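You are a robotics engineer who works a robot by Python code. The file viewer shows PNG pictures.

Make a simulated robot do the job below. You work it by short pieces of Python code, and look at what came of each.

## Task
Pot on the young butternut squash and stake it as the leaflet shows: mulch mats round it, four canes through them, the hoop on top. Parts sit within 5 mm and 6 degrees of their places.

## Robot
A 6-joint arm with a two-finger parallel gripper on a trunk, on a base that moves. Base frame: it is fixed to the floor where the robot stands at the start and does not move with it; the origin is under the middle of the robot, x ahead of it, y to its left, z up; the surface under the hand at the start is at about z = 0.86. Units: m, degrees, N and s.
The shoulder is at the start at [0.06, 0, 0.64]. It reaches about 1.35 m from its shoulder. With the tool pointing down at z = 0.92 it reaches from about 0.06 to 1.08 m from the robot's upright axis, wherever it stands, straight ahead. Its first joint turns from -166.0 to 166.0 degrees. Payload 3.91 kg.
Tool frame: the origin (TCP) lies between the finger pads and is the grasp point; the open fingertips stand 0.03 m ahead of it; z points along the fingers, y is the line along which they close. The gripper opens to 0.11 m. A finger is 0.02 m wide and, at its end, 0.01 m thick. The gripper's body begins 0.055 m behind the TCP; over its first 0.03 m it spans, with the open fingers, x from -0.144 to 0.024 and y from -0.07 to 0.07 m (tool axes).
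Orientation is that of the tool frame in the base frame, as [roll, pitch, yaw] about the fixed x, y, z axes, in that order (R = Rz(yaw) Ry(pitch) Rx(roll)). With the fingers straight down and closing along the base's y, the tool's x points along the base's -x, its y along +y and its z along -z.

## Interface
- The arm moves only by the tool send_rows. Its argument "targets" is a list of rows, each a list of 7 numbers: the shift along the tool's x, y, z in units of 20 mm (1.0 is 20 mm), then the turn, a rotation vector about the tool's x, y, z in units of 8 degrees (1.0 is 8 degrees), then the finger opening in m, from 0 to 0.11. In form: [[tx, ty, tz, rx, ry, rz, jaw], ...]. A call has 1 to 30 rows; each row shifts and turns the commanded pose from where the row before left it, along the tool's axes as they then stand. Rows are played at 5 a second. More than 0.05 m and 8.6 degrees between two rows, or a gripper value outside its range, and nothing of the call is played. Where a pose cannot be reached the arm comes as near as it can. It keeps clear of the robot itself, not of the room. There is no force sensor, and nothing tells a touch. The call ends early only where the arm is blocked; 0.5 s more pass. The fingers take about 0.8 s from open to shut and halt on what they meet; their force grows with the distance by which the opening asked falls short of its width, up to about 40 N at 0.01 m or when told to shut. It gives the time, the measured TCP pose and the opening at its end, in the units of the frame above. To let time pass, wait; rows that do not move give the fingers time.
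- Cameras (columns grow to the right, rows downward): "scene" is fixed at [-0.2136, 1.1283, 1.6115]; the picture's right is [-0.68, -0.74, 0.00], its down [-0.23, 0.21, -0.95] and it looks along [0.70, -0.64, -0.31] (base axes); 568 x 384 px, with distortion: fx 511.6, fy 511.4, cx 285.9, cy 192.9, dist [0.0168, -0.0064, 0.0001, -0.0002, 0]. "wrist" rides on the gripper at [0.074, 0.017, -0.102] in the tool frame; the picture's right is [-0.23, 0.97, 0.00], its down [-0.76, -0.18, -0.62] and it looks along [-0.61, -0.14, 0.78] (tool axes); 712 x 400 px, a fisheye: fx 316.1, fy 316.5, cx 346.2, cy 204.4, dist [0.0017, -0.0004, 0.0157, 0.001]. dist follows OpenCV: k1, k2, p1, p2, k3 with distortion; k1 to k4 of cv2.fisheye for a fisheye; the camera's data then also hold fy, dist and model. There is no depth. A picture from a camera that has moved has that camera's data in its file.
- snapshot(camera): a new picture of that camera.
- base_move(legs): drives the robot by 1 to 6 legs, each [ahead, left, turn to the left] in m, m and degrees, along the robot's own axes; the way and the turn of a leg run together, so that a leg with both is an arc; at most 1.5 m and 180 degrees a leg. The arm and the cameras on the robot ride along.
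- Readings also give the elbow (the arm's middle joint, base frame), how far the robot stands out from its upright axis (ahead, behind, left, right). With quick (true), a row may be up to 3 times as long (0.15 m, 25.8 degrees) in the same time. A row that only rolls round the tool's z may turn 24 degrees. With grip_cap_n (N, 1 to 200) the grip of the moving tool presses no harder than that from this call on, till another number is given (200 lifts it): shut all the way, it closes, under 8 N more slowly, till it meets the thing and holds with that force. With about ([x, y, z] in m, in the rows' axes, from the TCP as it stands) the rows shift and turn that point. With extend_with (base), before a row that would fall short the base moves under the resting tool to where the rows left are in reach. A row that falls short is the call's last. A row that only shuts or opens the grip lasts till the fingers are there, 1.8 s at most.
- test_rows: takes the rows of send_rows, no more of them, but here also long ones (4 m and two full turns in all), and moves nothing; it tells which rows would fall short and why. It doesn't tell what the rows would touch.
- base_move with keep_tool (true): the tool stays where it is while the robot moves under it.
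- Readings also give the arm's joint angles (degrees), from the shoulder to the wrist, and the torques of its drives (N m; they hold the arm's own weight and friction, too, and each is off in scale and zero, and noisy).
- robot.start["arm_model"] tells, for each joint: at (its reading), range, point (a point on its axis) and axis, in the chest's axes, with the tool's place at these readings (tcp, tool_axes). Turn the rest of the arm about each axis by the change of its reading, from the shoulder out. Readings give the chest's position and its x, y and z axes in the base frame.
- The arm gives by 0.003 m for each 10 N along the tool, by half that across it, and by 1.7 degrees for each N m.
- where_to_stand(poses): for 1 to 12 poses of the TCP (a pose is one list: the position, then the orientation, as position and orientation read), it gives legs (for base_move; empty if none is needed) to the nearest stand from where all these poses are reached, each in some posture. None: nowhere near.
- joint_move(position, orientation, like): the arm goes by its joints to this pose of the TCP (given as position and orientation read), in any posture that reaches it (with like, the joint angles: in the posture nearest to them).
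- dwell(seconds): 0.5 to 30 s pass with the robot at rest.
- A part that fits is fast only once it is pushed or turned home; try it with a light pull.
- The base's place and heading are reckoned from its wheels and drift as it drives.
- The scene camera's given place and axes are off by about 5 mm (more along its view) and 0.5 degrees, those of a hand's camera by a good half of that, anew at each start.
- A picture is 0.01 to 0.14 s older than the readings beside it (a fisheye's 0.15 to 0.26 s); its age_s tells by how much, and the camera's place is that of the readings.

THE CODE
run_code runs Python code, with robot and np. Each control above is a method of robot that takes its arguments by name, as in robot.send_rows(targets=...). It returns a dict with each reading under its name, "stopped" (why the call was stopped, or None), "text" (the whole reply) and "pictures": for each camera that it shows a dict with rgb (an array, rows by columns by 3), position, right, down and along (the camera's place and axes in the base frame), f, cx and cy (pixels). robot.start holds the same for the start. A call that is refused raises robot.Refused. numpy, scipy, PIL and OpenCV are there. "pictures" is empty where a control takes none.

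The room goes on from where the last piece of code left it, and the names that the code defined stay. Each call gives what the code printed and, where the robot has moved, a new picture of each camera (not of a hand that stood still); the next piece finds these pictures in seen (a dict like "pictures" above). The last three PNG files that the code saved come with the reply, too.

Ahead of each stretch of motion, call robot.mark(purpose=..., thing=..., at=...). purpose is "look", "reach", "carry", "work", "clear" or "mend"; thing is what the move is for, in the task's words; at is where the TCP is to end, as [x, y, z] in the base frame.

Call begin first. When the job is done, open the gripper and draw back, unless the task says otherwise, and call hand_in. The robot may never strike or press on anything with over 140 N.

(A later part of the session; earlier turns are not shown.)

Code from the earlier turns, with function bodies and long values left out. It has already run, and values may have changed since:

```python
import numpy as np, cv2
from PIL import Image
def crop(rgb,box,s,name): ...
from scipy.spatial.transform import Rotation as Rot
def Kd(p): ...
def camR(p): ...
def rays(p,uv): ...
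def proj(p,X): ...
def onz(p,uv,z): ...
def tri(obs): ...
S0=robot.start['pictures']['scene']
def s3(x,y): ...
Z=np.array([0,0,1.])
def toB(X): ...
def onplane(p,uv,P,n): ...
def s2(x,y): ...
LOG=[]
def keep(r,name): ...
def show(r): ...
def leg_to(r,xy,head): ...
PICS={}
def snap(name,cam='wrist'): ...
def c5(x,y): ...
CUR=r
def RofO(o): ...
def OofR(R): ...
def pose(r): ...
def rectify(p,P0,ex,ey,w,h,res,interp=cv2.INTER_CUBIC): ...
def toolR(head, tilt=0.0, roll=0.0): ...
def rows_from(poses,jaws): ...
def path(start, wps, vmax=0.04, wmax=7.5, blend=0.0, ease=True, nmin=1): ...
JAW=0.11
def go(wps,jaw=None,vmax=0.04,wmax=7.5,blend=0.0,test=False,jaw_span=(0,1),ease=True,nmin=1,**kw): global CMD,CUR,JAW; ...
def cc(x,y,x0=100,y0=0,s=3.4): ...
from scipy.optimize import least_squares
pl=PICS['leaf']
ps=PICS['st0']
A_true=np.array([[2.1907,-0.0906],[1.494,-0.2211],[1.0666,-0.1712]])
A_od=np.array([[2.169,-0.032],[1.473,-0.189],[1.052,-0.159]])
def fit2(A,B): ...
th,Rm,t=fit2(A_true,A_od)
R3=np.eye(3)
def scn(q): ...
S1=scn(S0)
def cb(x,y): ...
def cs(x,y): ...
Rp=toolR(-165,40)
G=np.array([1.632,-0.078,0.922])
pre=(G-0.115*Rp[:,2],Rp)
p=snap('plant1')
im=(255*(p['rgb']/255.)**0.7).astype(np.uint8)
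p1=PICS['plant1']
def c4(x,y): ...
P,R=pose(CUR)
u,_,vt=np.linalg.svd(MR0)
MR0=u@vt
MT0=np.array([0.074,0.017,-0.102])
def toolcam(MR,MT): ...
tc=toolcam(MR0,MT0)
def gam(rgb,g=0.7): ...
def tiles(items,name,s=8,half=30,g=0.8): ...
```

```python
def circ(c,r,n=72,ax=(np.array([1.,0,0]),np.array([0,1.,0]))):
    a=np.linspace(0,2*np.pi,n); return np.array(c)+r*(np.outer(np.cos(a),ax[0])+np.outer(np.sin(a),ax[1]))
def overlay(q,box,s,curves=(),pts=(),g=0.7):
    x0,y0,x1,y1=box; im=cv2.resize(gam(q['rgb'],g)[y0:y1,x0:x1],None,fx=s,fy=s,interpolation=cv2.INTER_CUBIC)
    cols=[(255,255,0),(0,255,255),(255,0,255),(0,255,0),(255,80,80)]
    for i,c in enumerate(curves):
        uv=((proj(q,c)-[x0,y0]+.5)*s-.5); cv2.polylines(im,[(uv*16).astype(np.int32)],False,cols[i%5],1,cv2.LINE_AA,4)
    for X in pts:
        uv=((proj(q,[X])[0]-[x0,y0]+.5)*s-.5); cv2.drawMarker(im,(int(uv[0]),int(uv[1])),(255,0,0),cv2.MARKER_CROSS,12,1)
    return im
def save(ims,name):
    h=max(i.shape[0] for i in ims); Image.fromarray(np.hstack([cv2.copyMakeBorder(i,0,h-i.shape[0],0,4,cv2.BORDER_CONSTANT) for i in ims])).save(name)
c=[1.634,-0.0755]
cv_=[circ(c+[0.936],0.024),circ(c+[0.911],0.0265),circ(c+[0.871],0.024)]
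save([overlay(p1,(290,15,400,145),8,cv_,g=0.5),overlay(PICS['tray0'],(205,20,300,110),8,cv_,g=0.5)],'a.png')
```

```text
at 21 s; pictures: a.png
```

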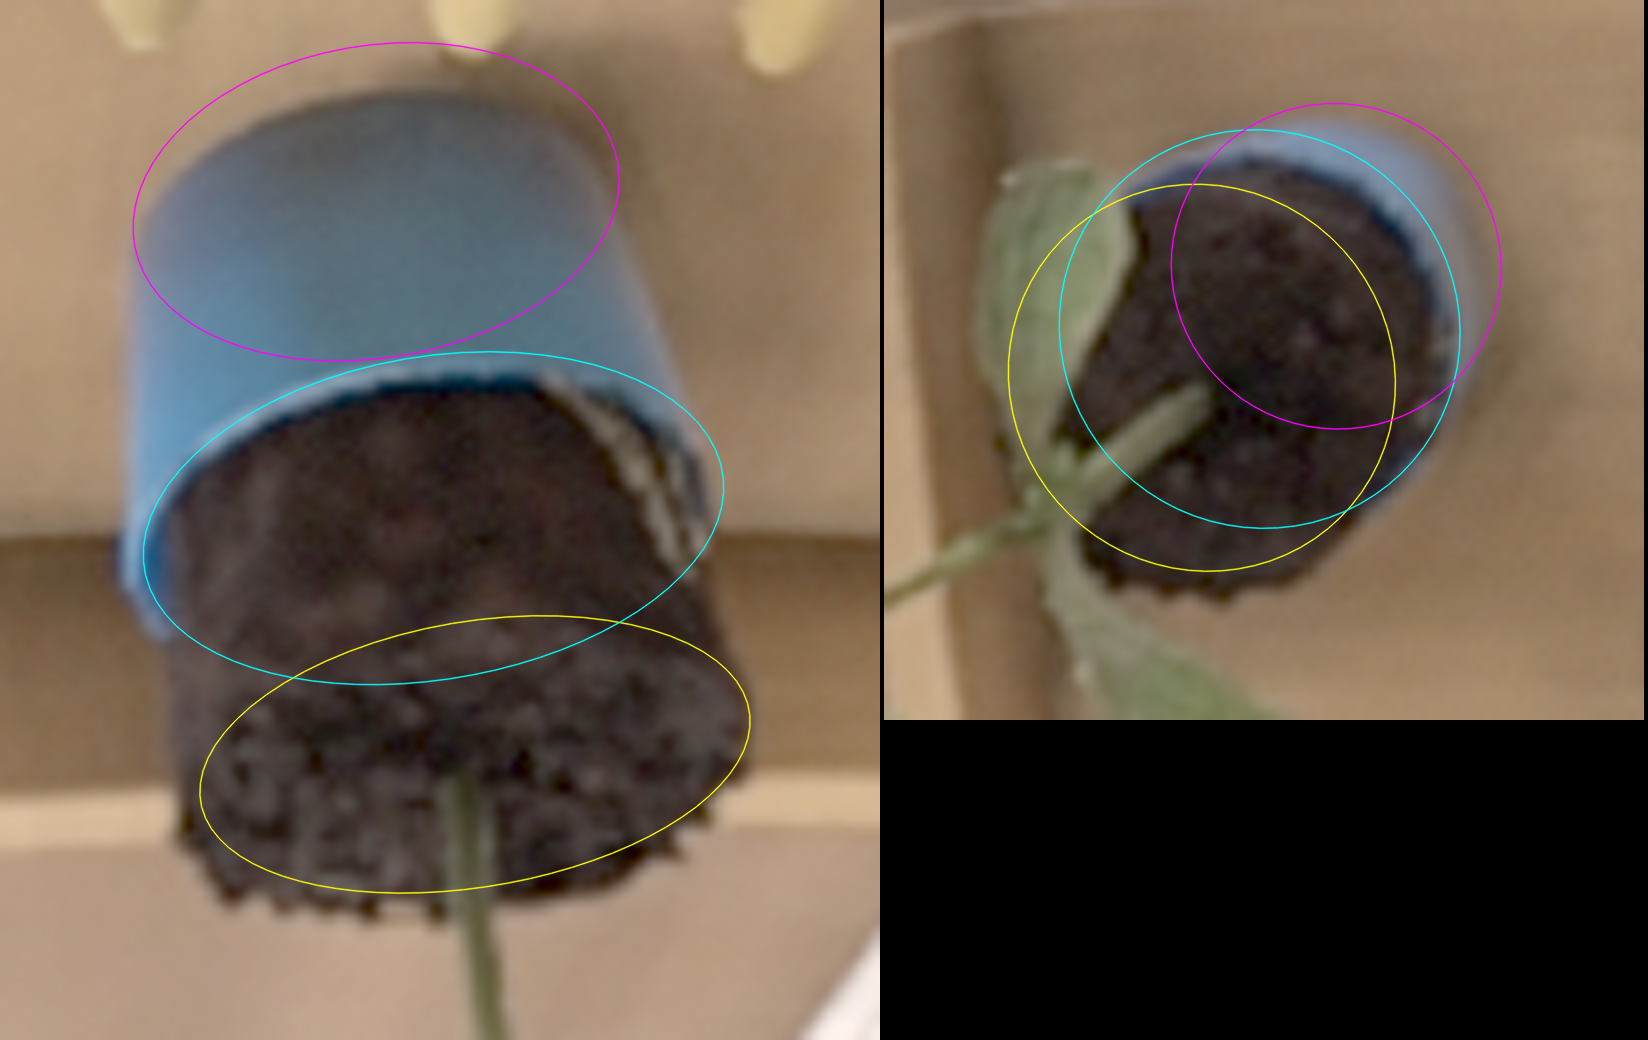

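```python
def ppose(q):
    R=camR(q)@MR0.T; return q['position']-R@MT0,R
print(ppose(p1)[0],OofR(ppose(p1)[1]))
CMD=ppose(p1)
h=np.array([np.cos(np.radians(-165)),np.sin(np.radians(-165)),0])
Gt=np.array([1.6335,-0.0743,0.9464])-0.0096*h
robot.mark(purpose="reach",thing="young butternut squash",at=Gt.tolist())
r=go([(Gt,Rp)],vmax=0.025)
p=snap('plant2'); print(ppose(p)[0],OofR(ppose(p)[1]))
c=[1.6335,-0.0743]
cv_=[circ(c+[0.937],0.0245),circ(c+[0.912],0.027)]
save([overlay(p,(200,0,500,270),4,cv_,g=0.5)],'a.png')
```

```text
[ 1.7029 -0.0564  1.012 ] [-179.9058   40.1315   15.2129]
None pos [1.6438, -0.0714, 0.9453] ori [180.0, 39.8, 15.0] w 0.0783 base [1.37, 0.4447, -93.1]
 j [-46.9, 0.2, 0.0, 108.1, -34.4, 92.8, 123.6] tq [-3.35, -24.02, 2.1, -17.4, -0.87, 0.89, -0.21]
 n 6 err mm [ 1.0271  0.4153 -1.1   ] deg [ 0.0518 -0.1932 -0.    ]
[ 1.6451 -0.0714  0.9466] [179.9165  39.9346  14.934 ]
at 23 s; pictures: scene, wrist, a.png
```

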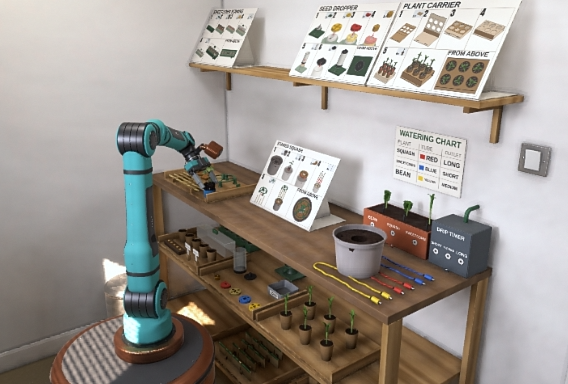

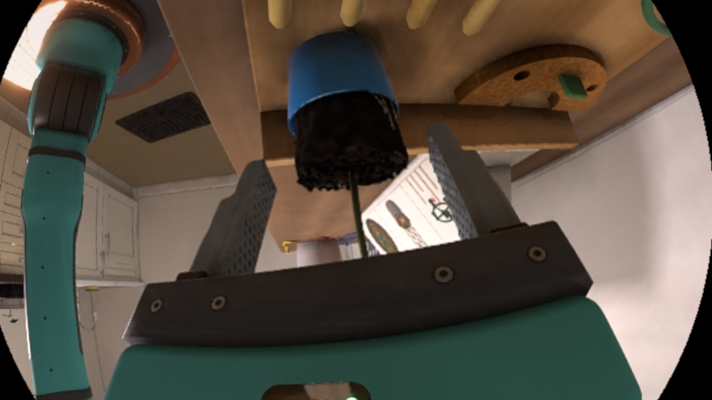

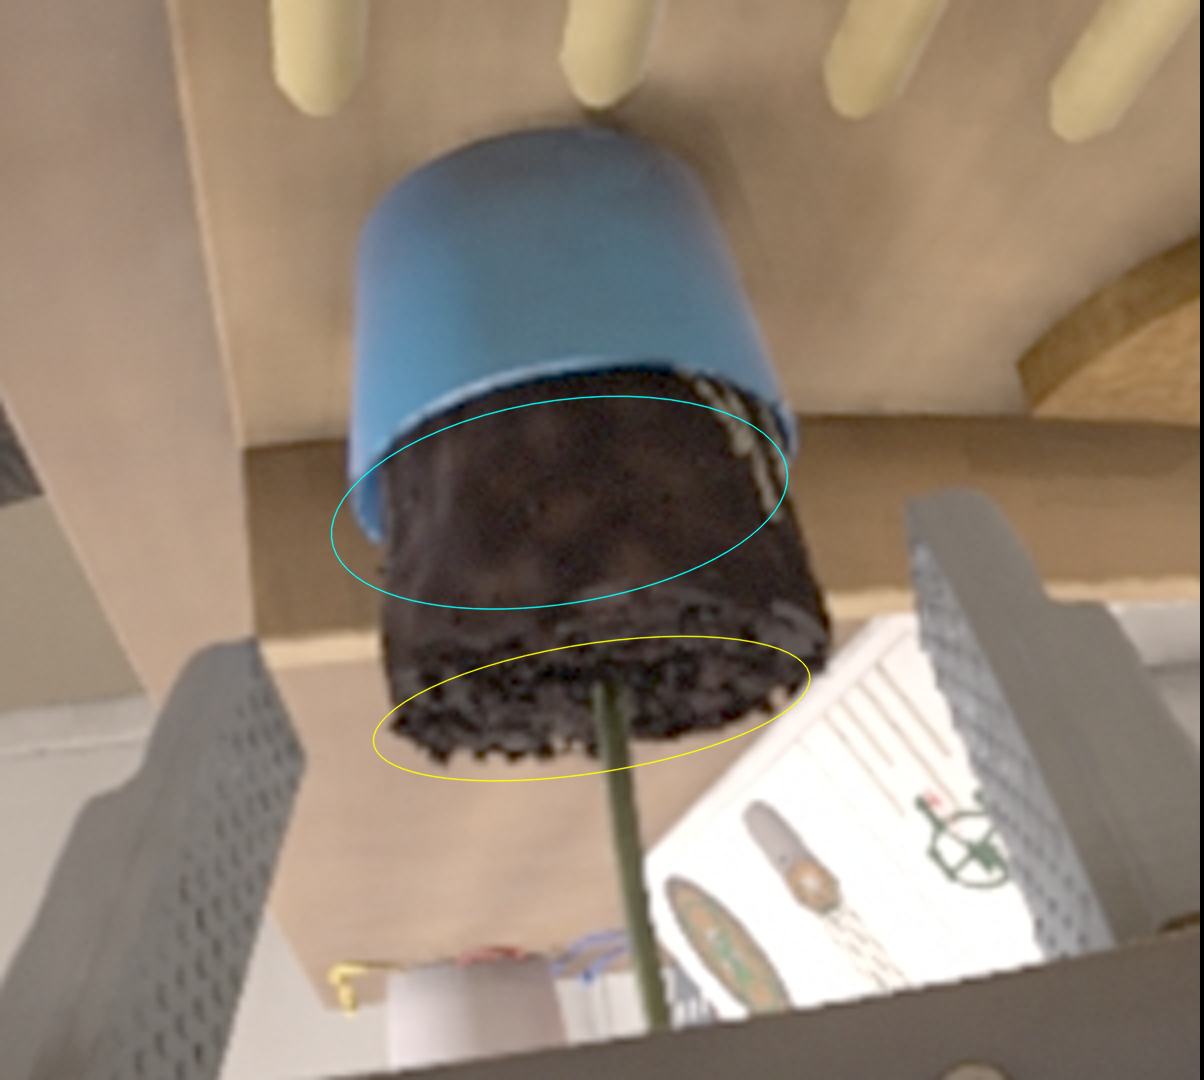

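```python
p2=PICS['plant2']
for i in range(2):
    q=snap('tmp'); print(q['position'],q['along'])
c=[1.6335,-0.0762]
cv_=[circ(c+[0.932],0.0248),circ(c+[0.9075],0.0272),circ(c+[0.871],0.0245)]
save([overlay(p2,(270,15,430,205),5,cv_,g=0.5),overlay(p1,(290,15,400,145),7,cv_,g=0.5)],'a.png')
P,R=ppose(p2); print(R.T@(np.array(c+[0.925])-P))
print(CUR['text'])
```

```text
[ 1.7675 -0.0562  0.9773] [-0.971  -0.1138 -0.2103]
[ 1.7675 -0.0562  0.9773] [-0.971  -0.1138 -0.2103]
[0.0043 0.0016 0.0245]
clock: 22.6
position: [1.6438, -0.0714, 0.9453]
orientation: [180.0, 39.8, 15.0]
width: 0.0783
joint angles: [-46.9, 0.2, 0.0, 108.1, -34.4, 92.8, 123.6]
joint torques: [-3.35, -24.02, 2.1, -17.4, -0.87, 0.89, -0.21]
elbow: [1.4013, 0.3532, 1.2333]
joints allow a turn about the tool's z of: [40.0, -290.0]
robot x, y, heading: [1.37, 0.4447, -93.1]
stands out: [0.577, 0.305, 0.499, 0.305]
chest position: [1.3692, 0.3843, 0.639]
chest axes: [[-0.0548, -0.9985, -0.0024], [0.9985, -0.0548, -0.0014], [0.0013, -0.0025, 1.0]]
at 23 s; pictures: a.png
```

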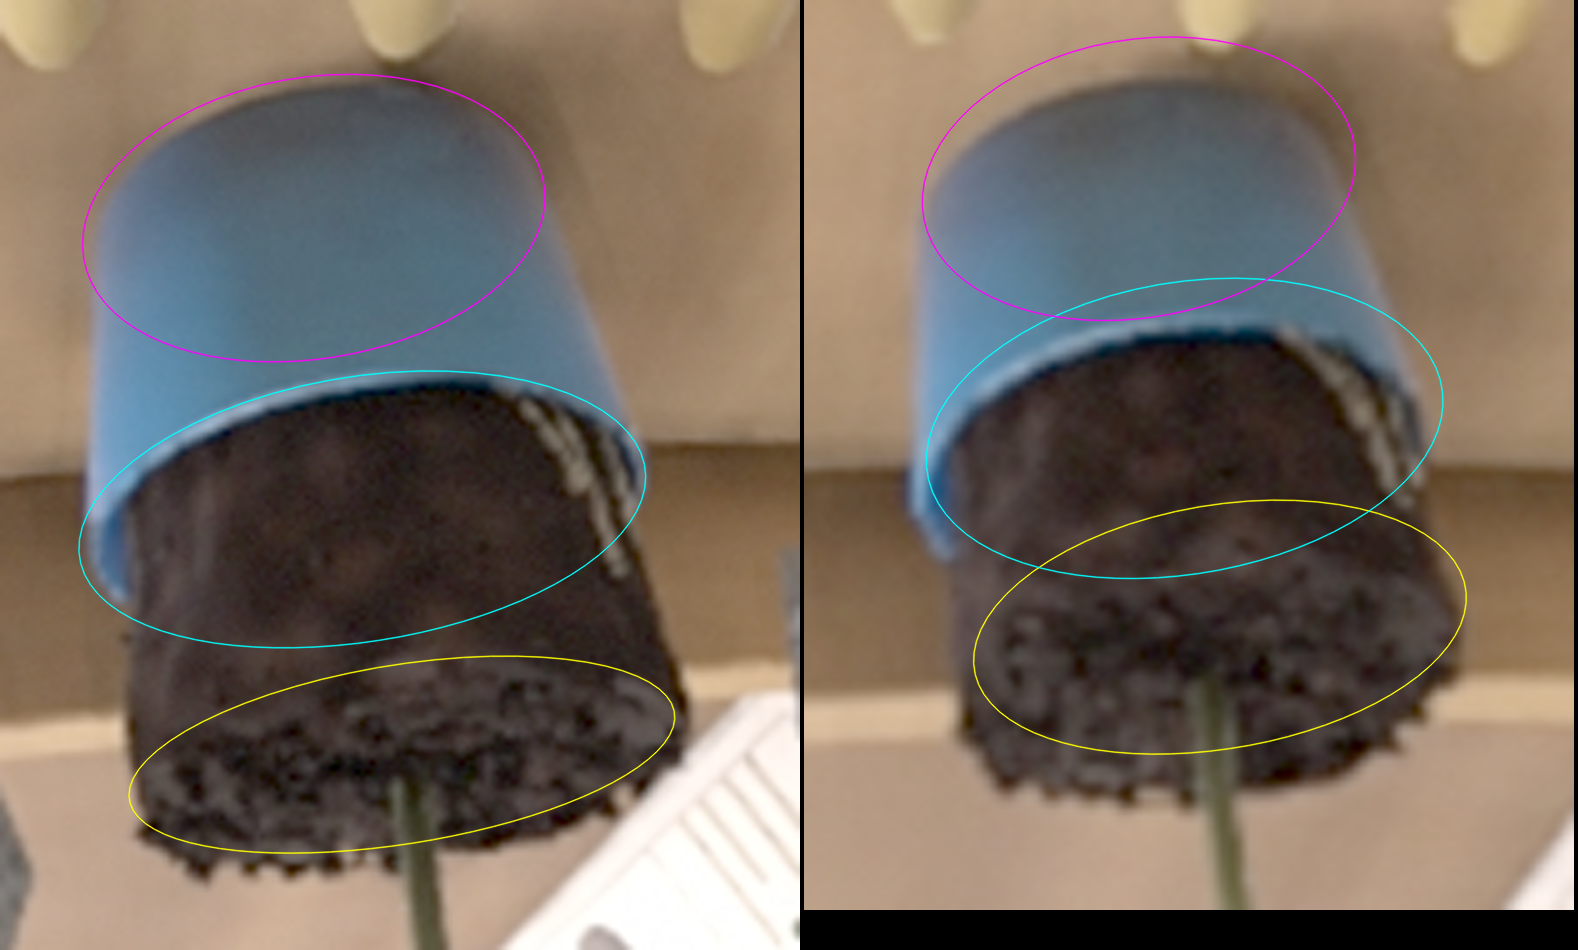

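```python
def grip(w,**kw):
    global JAW,CUR
    r=robot.send_rows(targets=[[0,0,0,0,0,0,w]],**kw); JAW=w; CUR=r; show(r); return r
T=CMD[0]+0.002*Rp[:,1]-0.002*Z
robot.mark(purpose="reach",thing="young butternut squash",at=T.tolist())
r=go([(T,Rp)],jaw=0.062,grip_cap_n=15)
r=grip(0.0)
snap('plant3')
robot.mark(purpose="carry",thing="young butternut squash",at=[0.735,-0.055,0.99])
r=go([(T+0.06*Z,Rp)],vmax=0.015)
p=snap('plant4')
save([overlay(PICS['plant3'],(240,0,470,270),3,g=0.5),overlay(p,(240,0,470,270),3,g=0.5)],'a.png')
```

```text
None pos [1.6466, -0.0745, 0.9436] ori [-179.7, 40.0, 15.2] w 0.0622 base [1.37, 0.4447, -93.1]
 j [-46.8, 0.5, 0.0, 107.9, -34.4, 92.8, 123.5] tq [-3.4, -24.1, 2.64, -17.9, -0.87, 1.08, -0.25]
 n 1 err mm [ 3.3095 -0.7528 -0.8   ] deg [0.2219 0.0599 0.0072]
None pos [1.6464, -0.0732, 0.9432] ori [179.9, 39.9, 15.1] w 0.0489 base [1.37, 0.4447, -93.1]
 j [-46.8, 0.5, 0.0, 108.0, -34.3, 92.6, 123.6] tq [-2.37, -22.35, 2.63, -17.74, -0.74, 0.91, -0.31]
None pos [1.6463, -0.0735, 1.0032] ori [-179.9, 40.3, 15.1] w 0.0489 base [1.37, 0.4447, -93.1]
 j [-46.9, -0.6, 0.0, 102.8, -35.0, 98.0, 120.0] tq [-3.03, -22.35, 2.62, -18.54, -1.03, 1.06, -0.14]
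 n 6 err mm [ 3.0095  0.2472 -1.2   ] deg [-0.0041  0.3096  0.0355]
at 27 s; pictures: scene, wrist, a.png
```

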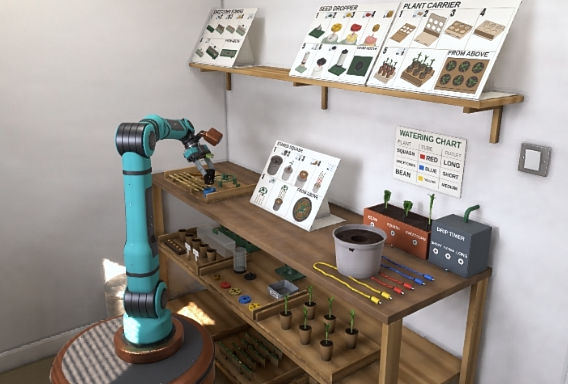

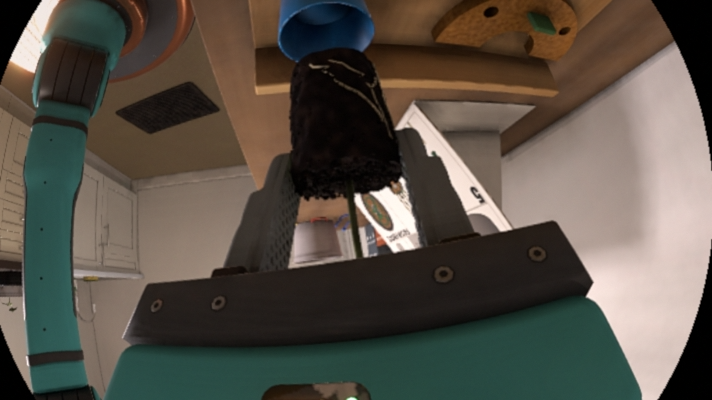

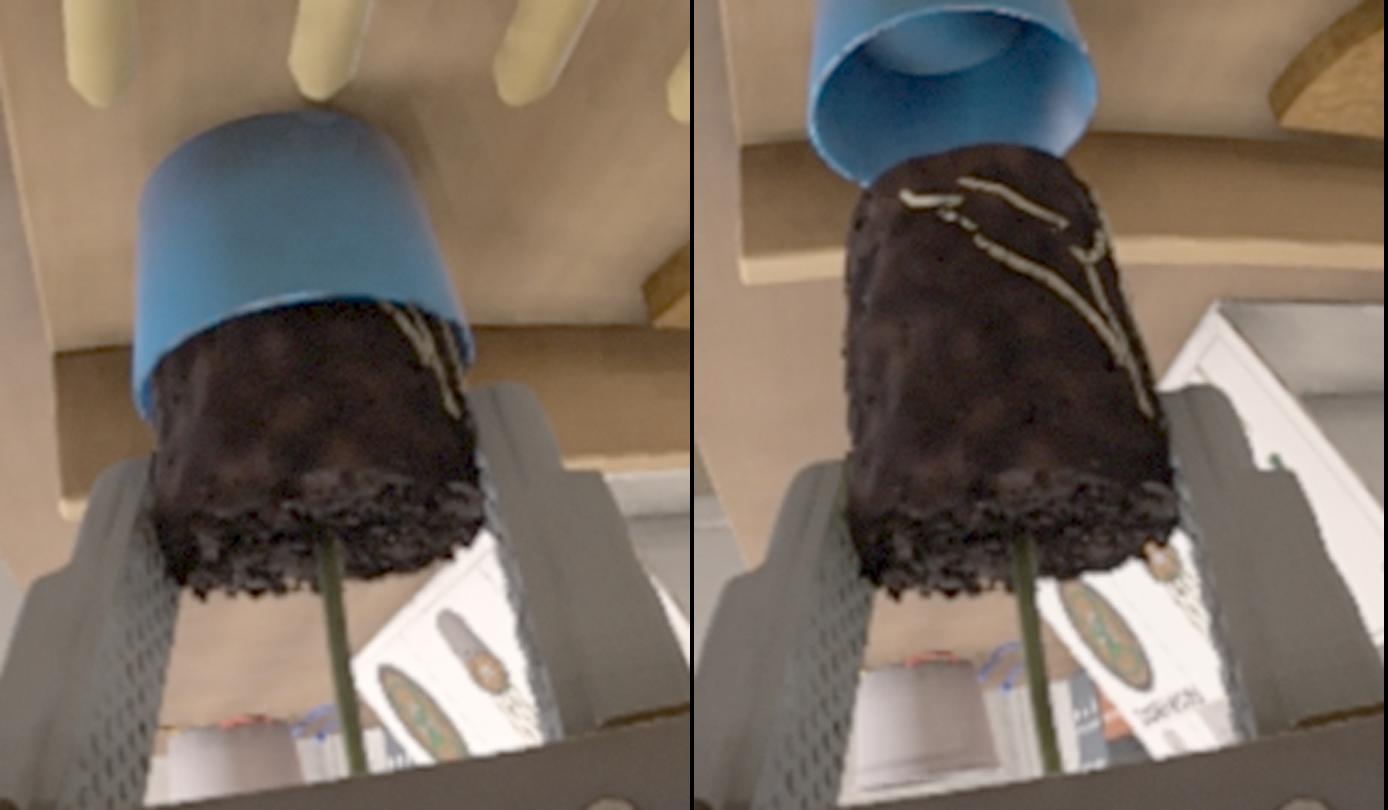

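```python
CMD=pose(CUR); 
P,R=pose(CUR)
Rq=toolR(-96,40)
w1=(np.array([1.62,-0.06,1.06]),toolR(-160,40)); w2=(np.array([0.835,0.005,1.085]),Rq)
CMD=(P,Rp)
go([w1,w2],test=True,blend=1.5,vmax=0.04)
robot.mark(purpose="carry",thing="young butternut squash",at=[0.73,-0.05,0.995])
r=go([w1,w2],blend=1.5,vmax=0.04)
p=snap('pot1'); print(ppose(p)[0],OofR(ppose(p)[1]))
crop(gam(p['rgb'],0.6),(80,0,440,220),4.5,'a.png')
```

```text
23 rows
every row is in reach
None pos [0.8341, 0.0021, 1.084] ori [179.6, 40.1, 83.7] w 0.0169 base [1.37, 0.4447, -93.1]
 j [61.2, -1.9, 0.0, 95.9, 36.7, 67.1, -67.2] tq [-3.38, -21.91, 2.03, -19.57, 0.35, -0.32, -0.13]
 n 23 err mm [-0.9 -2.9 -1. ] deg [-0.1322 -0.2937 -0.0426]
[0.8333 0.0039 1.0853] [179.419   40.0552  83.6104]
at 33 s; pictures: scene, wrist, a.png
```

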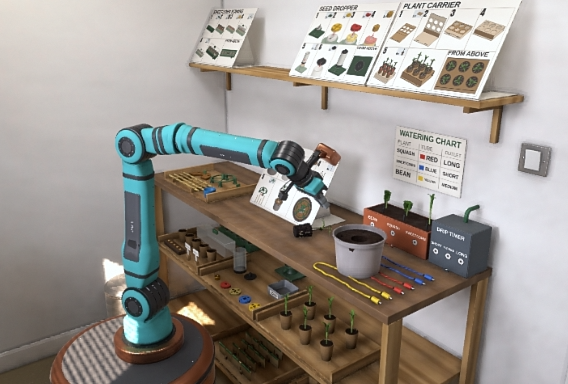

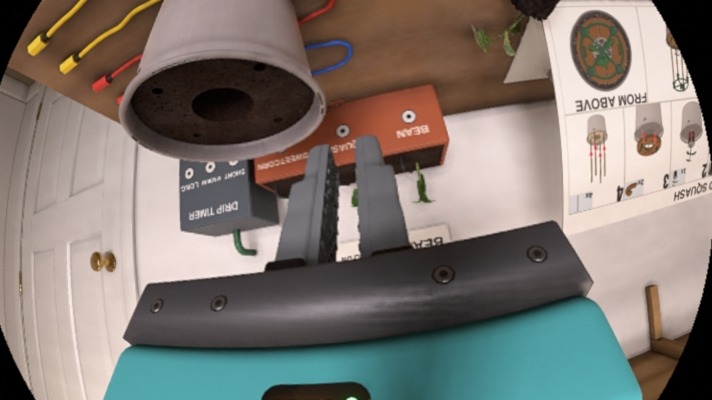

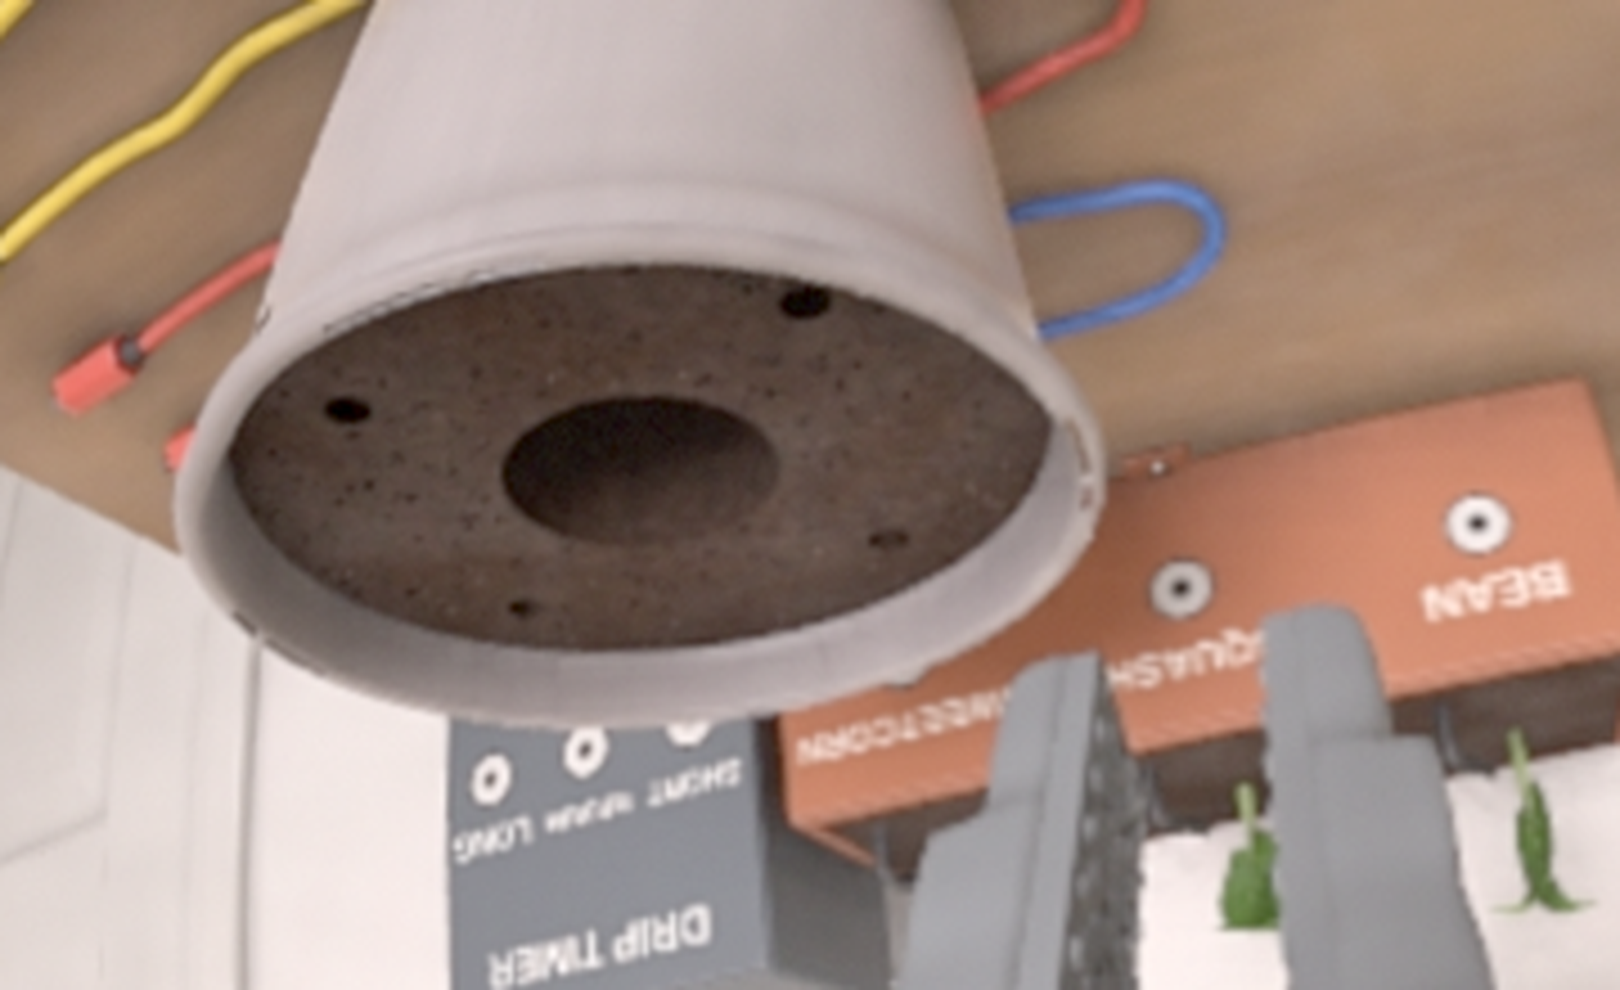

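```python
r=robot.dwell(seconds=0.5); show(r); CUR=r
ss=np.mean([robot.snapshot(camera='scene')['pictures']['scene']['rgb'].astype(float) for _ in range(4)],0)
crop(gam(ss,0.7),(240,150,400,290),8,'a.png')
p=snap('pot1b')
crop(gam(p['rgb'],0.6),(440,0,600,110),9,'b.png')
print(onz(p,[(535,5),(505,38),(482,38)],0.885))
```

```text
None pos [0.8341, 0.0027, 1.084] ori [179.3, 39.9, 83.6] w 0.0 base [1.37, 0.4447, -93.1]
 j [61.1, -1.8, 0.0, 95.7, 36.6, 67.4, -67.0] tq [-2.49, -23.16, 2.6, -18.66, 0.65, -0.11, -0.32]
[[ 1.0385 -0.139   0.885 ]
 [ 1.0095 -0.1932  0.885 ]
 [ 0.9781 -0.1856  0.885 ]]
at 33 s; pictures: scene, wrist, a.png, b.png
```

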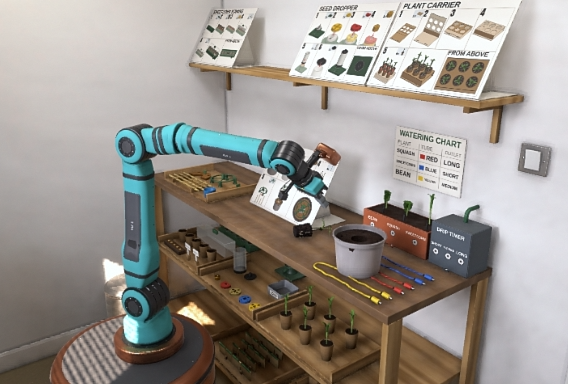

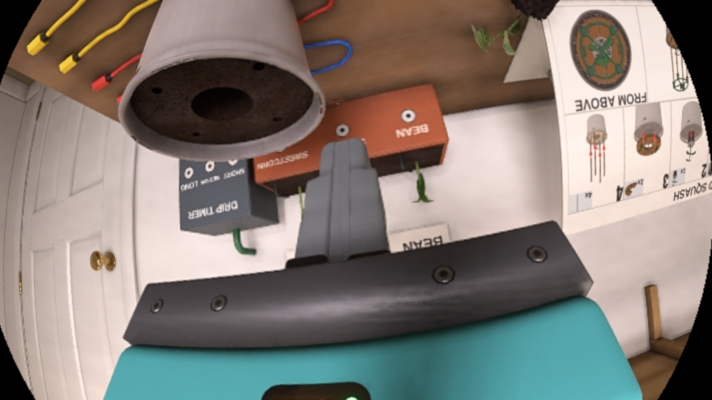

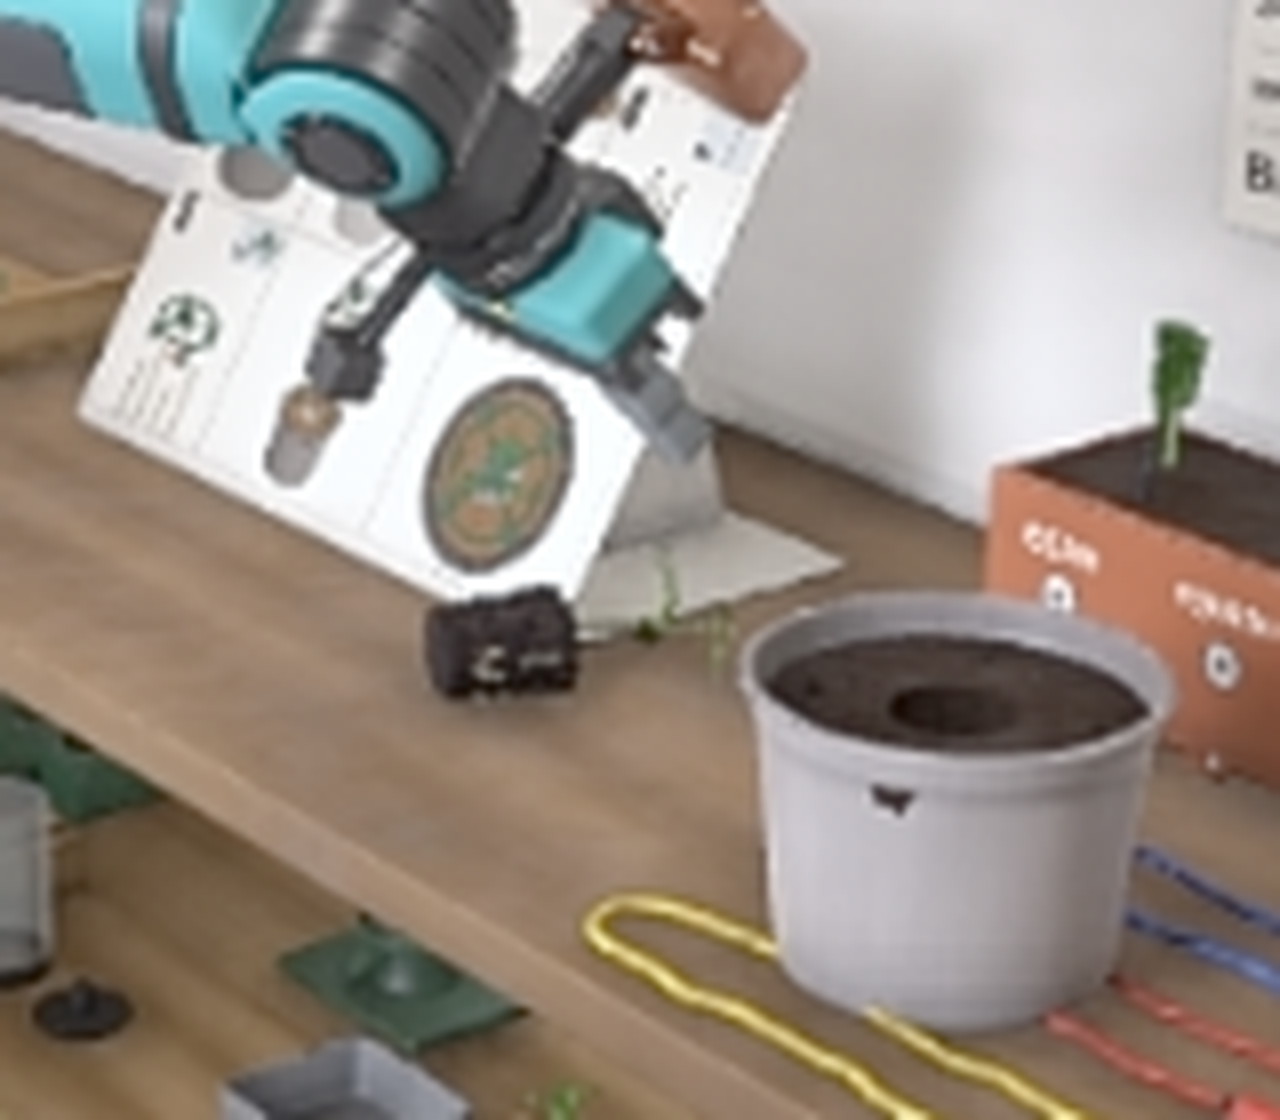

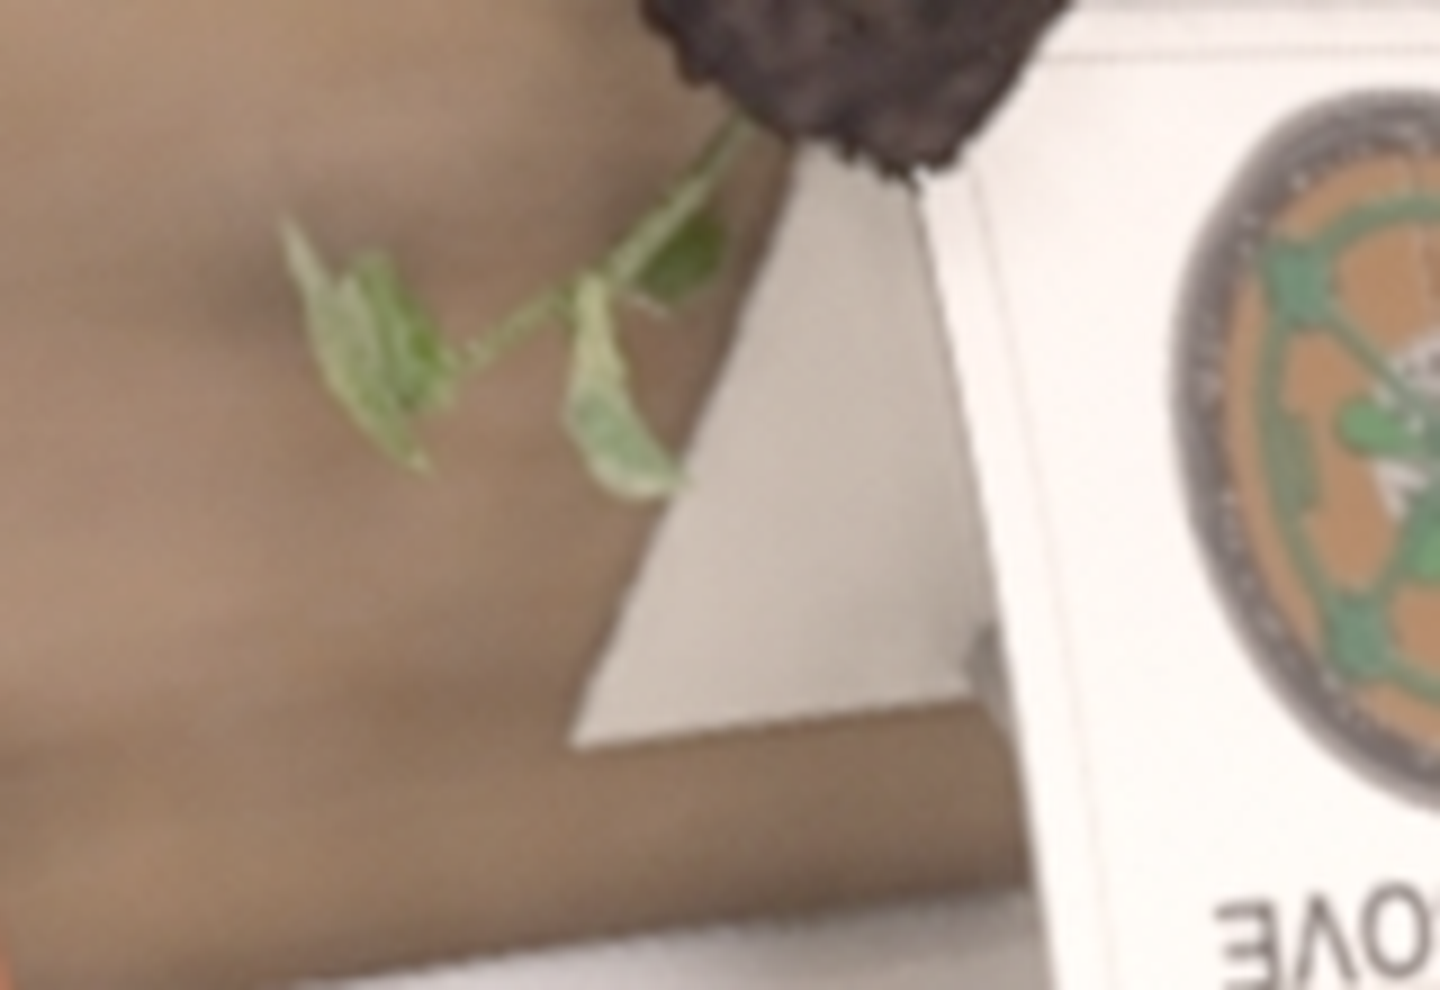

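```python
CMD=(pose(CUR)[0],Rq)
tgt=(np.array([1.05,-0.095,1.01]),toolR(-122,0))
go([tgt],test=True)
robot.mark(purpose="mend",thing="young butternut squash",at=tgt[0].tolist())
r=go([tgt],jaw=0.085,grip_cap_n=200)
p=snap('fall1'); print(ppose(p)[0],OofR(ppose(p)[1]))
crop(gam(p['rgb'],0.6),(200,0,520,270),4.5,'a.png')
Image.fromarray(gam(rectify(p,np.array([0.92,-0.28,0.886]),np.array([1.,0,0]),np.array([0,1.,0]),0.25,0.25,0.0002)[::-1],0.6)).save('b.png')
```

```text
8 rows
every row is in reach
None pos [1.0523, -0.0939, 1.0119] ori [179.7, 0.0, 57.9] w 0.0849 base [1.37, 0.4447, -93.1]
 j [30.4, -2.3, 0.0, 98.8, 0.3, 83.4, -1.4] tq [-3.07, -21.82, 2.06, -18.31, -0.18, 0.05, -0.37]
 n 8 err mm [2.3 1.1 1.9] deg [-0.1592 -0.2543 -0.1   ]
[ 1.0503 -0.0953  1.0127] [179.6602  -0.008   57.8614]
at 36 s; pictures: scene, wrist, a.png, b.png
```

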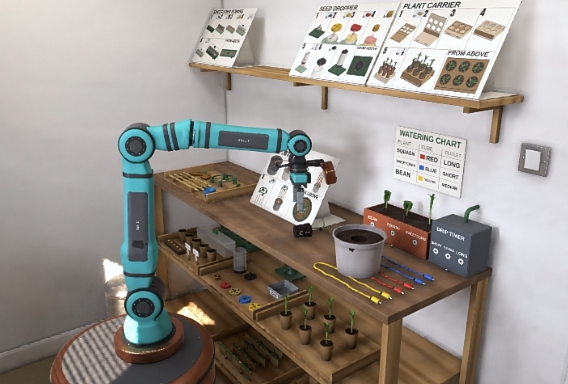

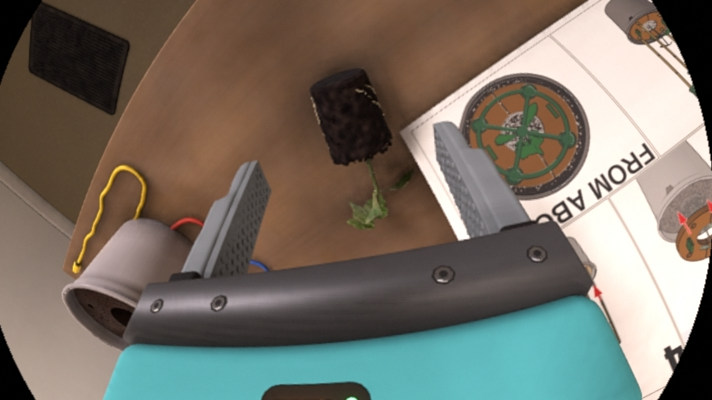

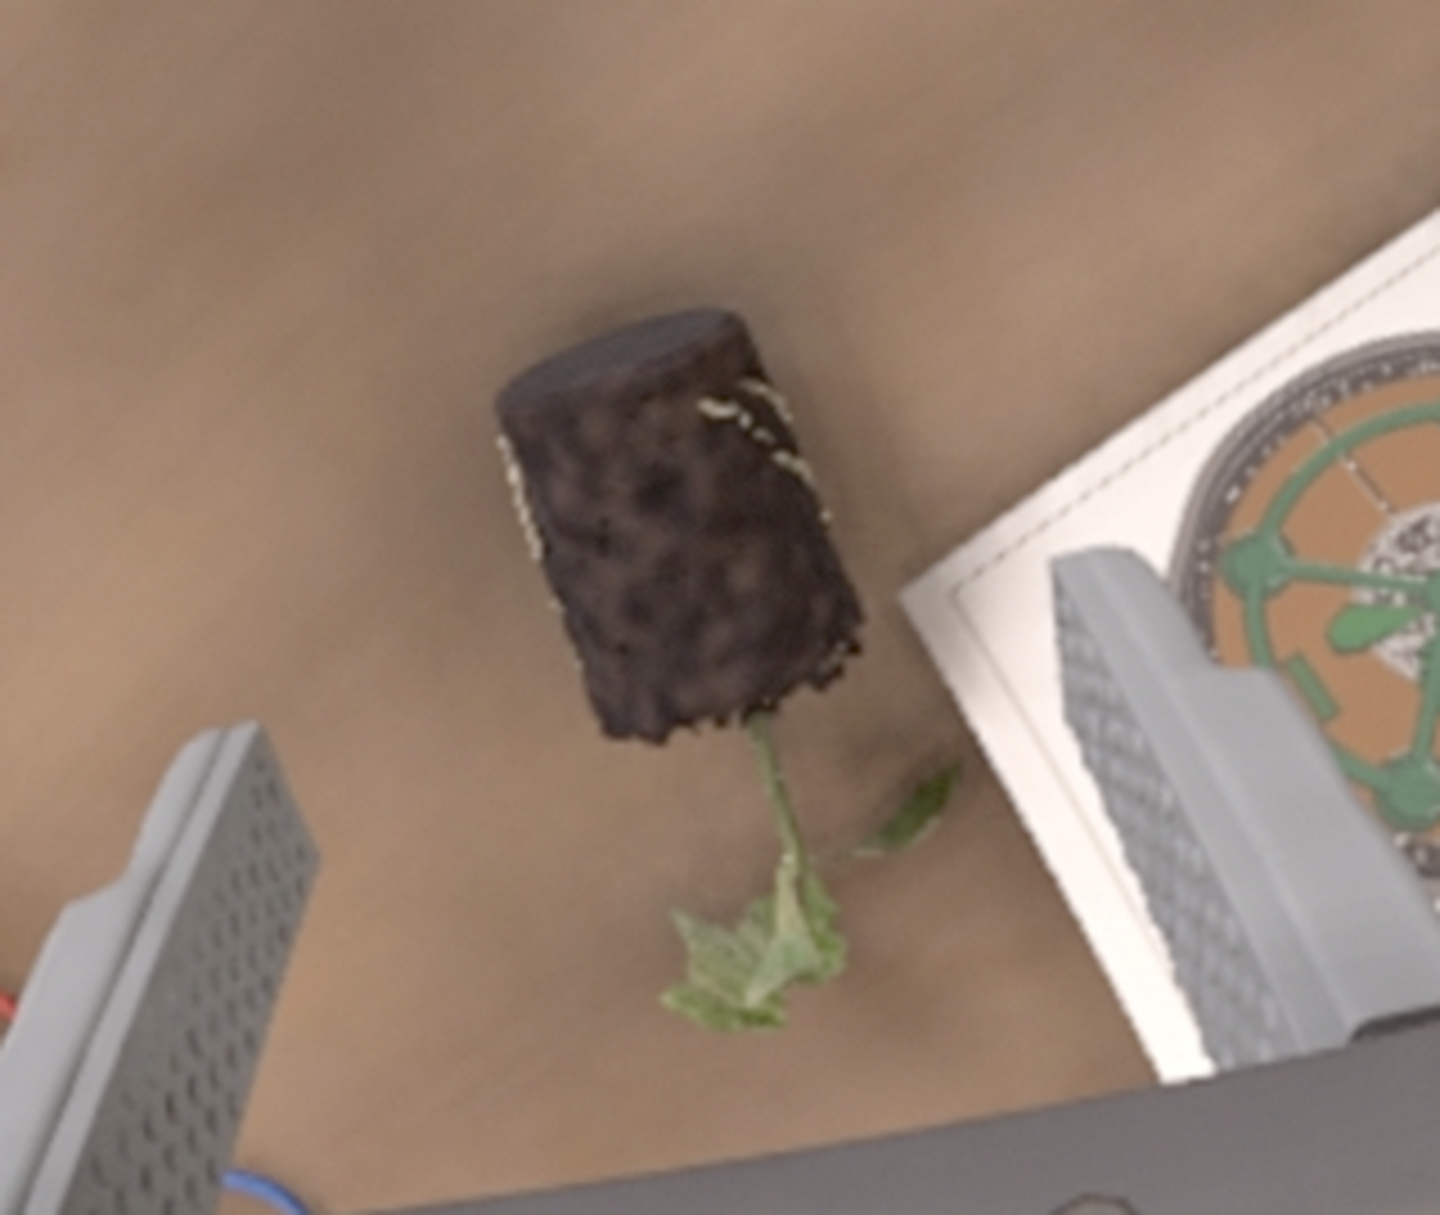

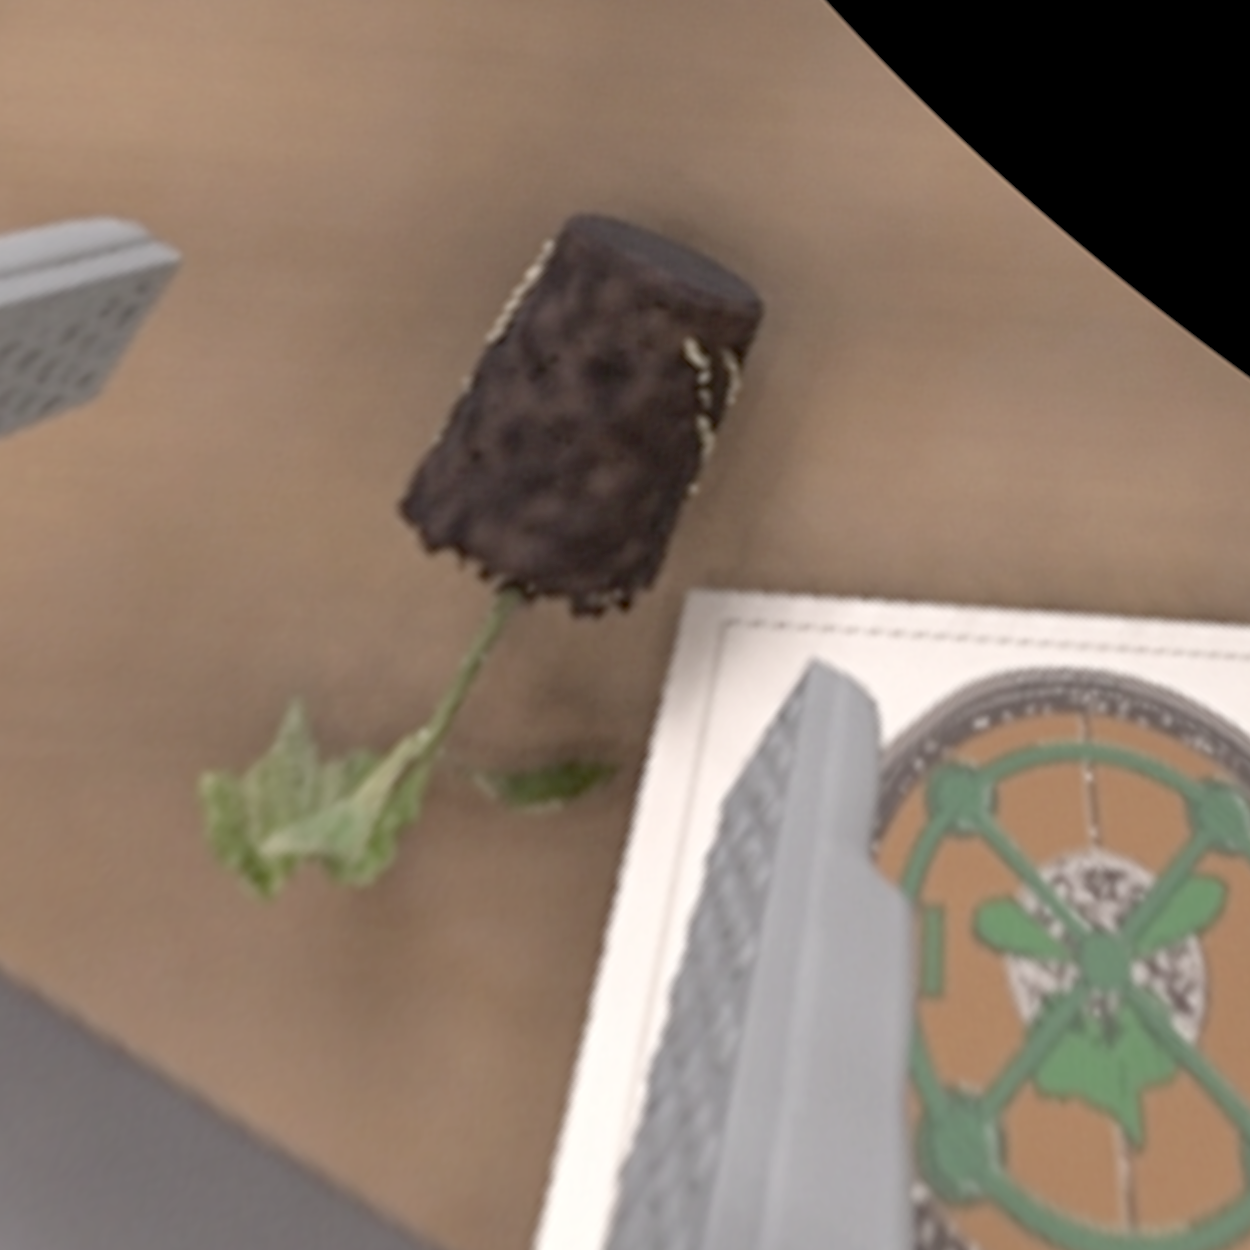

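```python
pf=PICS['fall1']; pb=PICS['pot1b']
def cf(x,y): return cc(x,y,200,0,4.5)
def cp(x,y): return cc(x,y,440,0,9)
print('leaflet corner',tri([(pf,cf(898,595)),(PICS['st0'],(291,145)),(PICS['leaf'],(115,19))]))
print('node',tri([(pf,cf(798,865)),(pb,cp(597,285))]))
print('cotA tip',tri([(pf,cf(748,1003)),(pb,cp(688,483))]))
print('cotB tip',tri([(pf,cf(958,768)),(pb,cp(712,215))]))
print('leaf tips',tri([(pf,cf(675,912)),(pb,cp(283,218))]),tri([(pf,cf(730,1028)),(pb,cp(428,470))]))
ss=snap('sc_fall','scene'); S1=scn(ss)
print('plug bottom',tri([(pf,cf(620,365)),(S1,cc(437,648,240,150,8))]),'top',tri([(pf,cf(735,680)),(S1,cc(572,638,240,150,8))]))
crop(gam(pf['rgb'],0.6),(335,140,435,240),12,'a.png')
# arm model
AM=robot.start['arm_model']; q0=np.array(AM['at']); AX=np.array(AM['axis']); PT=np.array(AM['point']); RG=np.array(AM['range'])
CH=np.array(CUR['chest position']); CA=np.array(CUR['chest axes']).T
def fk(q,full=False):
    Rr=np.eye(3); tt=np.zeros(3); pts=[]
    for i in range(7):
        pts.append(Rr@PT[i]+tt)
        if np.linalg.norm(AX[i])<.5: continue
        Ri=Rot.from_rotvec(AX[i]/np.linalg.norm(AX[i])*np.radians(q[i]-q0[i])).as_matrix()
        tt=tt+Rr@(PT[i]-Ri@PT[i]); Rr=Rr@Ri
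    P=CH+CA@(Rr@np.array(AM['tcp'])+tt); R=CA@Rr@np.array(AM['tool_axes']).T
    return (P,R,np.array(pts)@CA.T+CH) if full else (P,R)
def ik(P,R,q):
    idx=[0,1,3,4,5,6]
    def f(x):
        qq=np.zeros(7);qq[idx]=x; a,b=fk(qq); return np.r_[(a-P)*10,Rot.from_matrix(b@R.T).as_rotvec()]
    s=least_squares(f,np.array(q,float)[idx],method='lm'); qq=np.zeros(7);qq[idx]=s.x; return qq,np.abs(s.fun).max()
def ikpath(ps,q):
    out=[]
    for P,R in ps: q,e=ik(P,R,q); out.append(np.r_[q,e])
    return np.array(out)
a,b=fk(CUR['joint angles']); print(a,OofR(b),CUR['position'],CUR['orientation'])
for n,r_ in LOG[3:]:
    a,b=fk(r_['joint angles']); print((a-r_['position'])*1000)
```

```text
leaflet corner (array([ 1.0535, -0.1582,  0.8662]), [0.0006, 0.001, 0.0015])
node (array([ 1.0066, -0.1775,  0.888 ]), [0.0011, 0.0011])
cotA tip (array([ 0.9996, -0.1668,  0.9295]), [0.0026, 0.0026])
cotB tip (array([ 1.0377, -0.1965,  0.8646]), [0.0016, 0.0016])
leaf tips (array([ 0.97  , -0.1801,  0.8666]), [0.0016, 0.0016]) (array([ 0.9771, -0.1881,  0.9051]), [0.0007, 0.0007])
plug bottom (array([ 1.0522, -0.0847,  0.8803]), [0.0006, 0.0006]) top (array([ 1.0228, -0.1432,  0.879 ]), [0.0003, 0.0003])
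[ 1.0523 -0.0916  1.0125] [179.6946   0.0811  57.8262] [1.0523, -0.0939, 1.0119] [179.7, 0.0, 57.9]
[0.6516 1.5001 1.3775]
[-1.5186  2.7692  2.0648]
[-1.0066  2.0409  1.5458]
[-0.4315  1.6177  1.7749]
[-2.2285  2.3531  2.3908]
[-2.2575  1.863   2.7095]
[0.8835 2.5571 0.544 ]
[-0.001   2.3426  0.5714]
at 36 s; pictures: a.png
```

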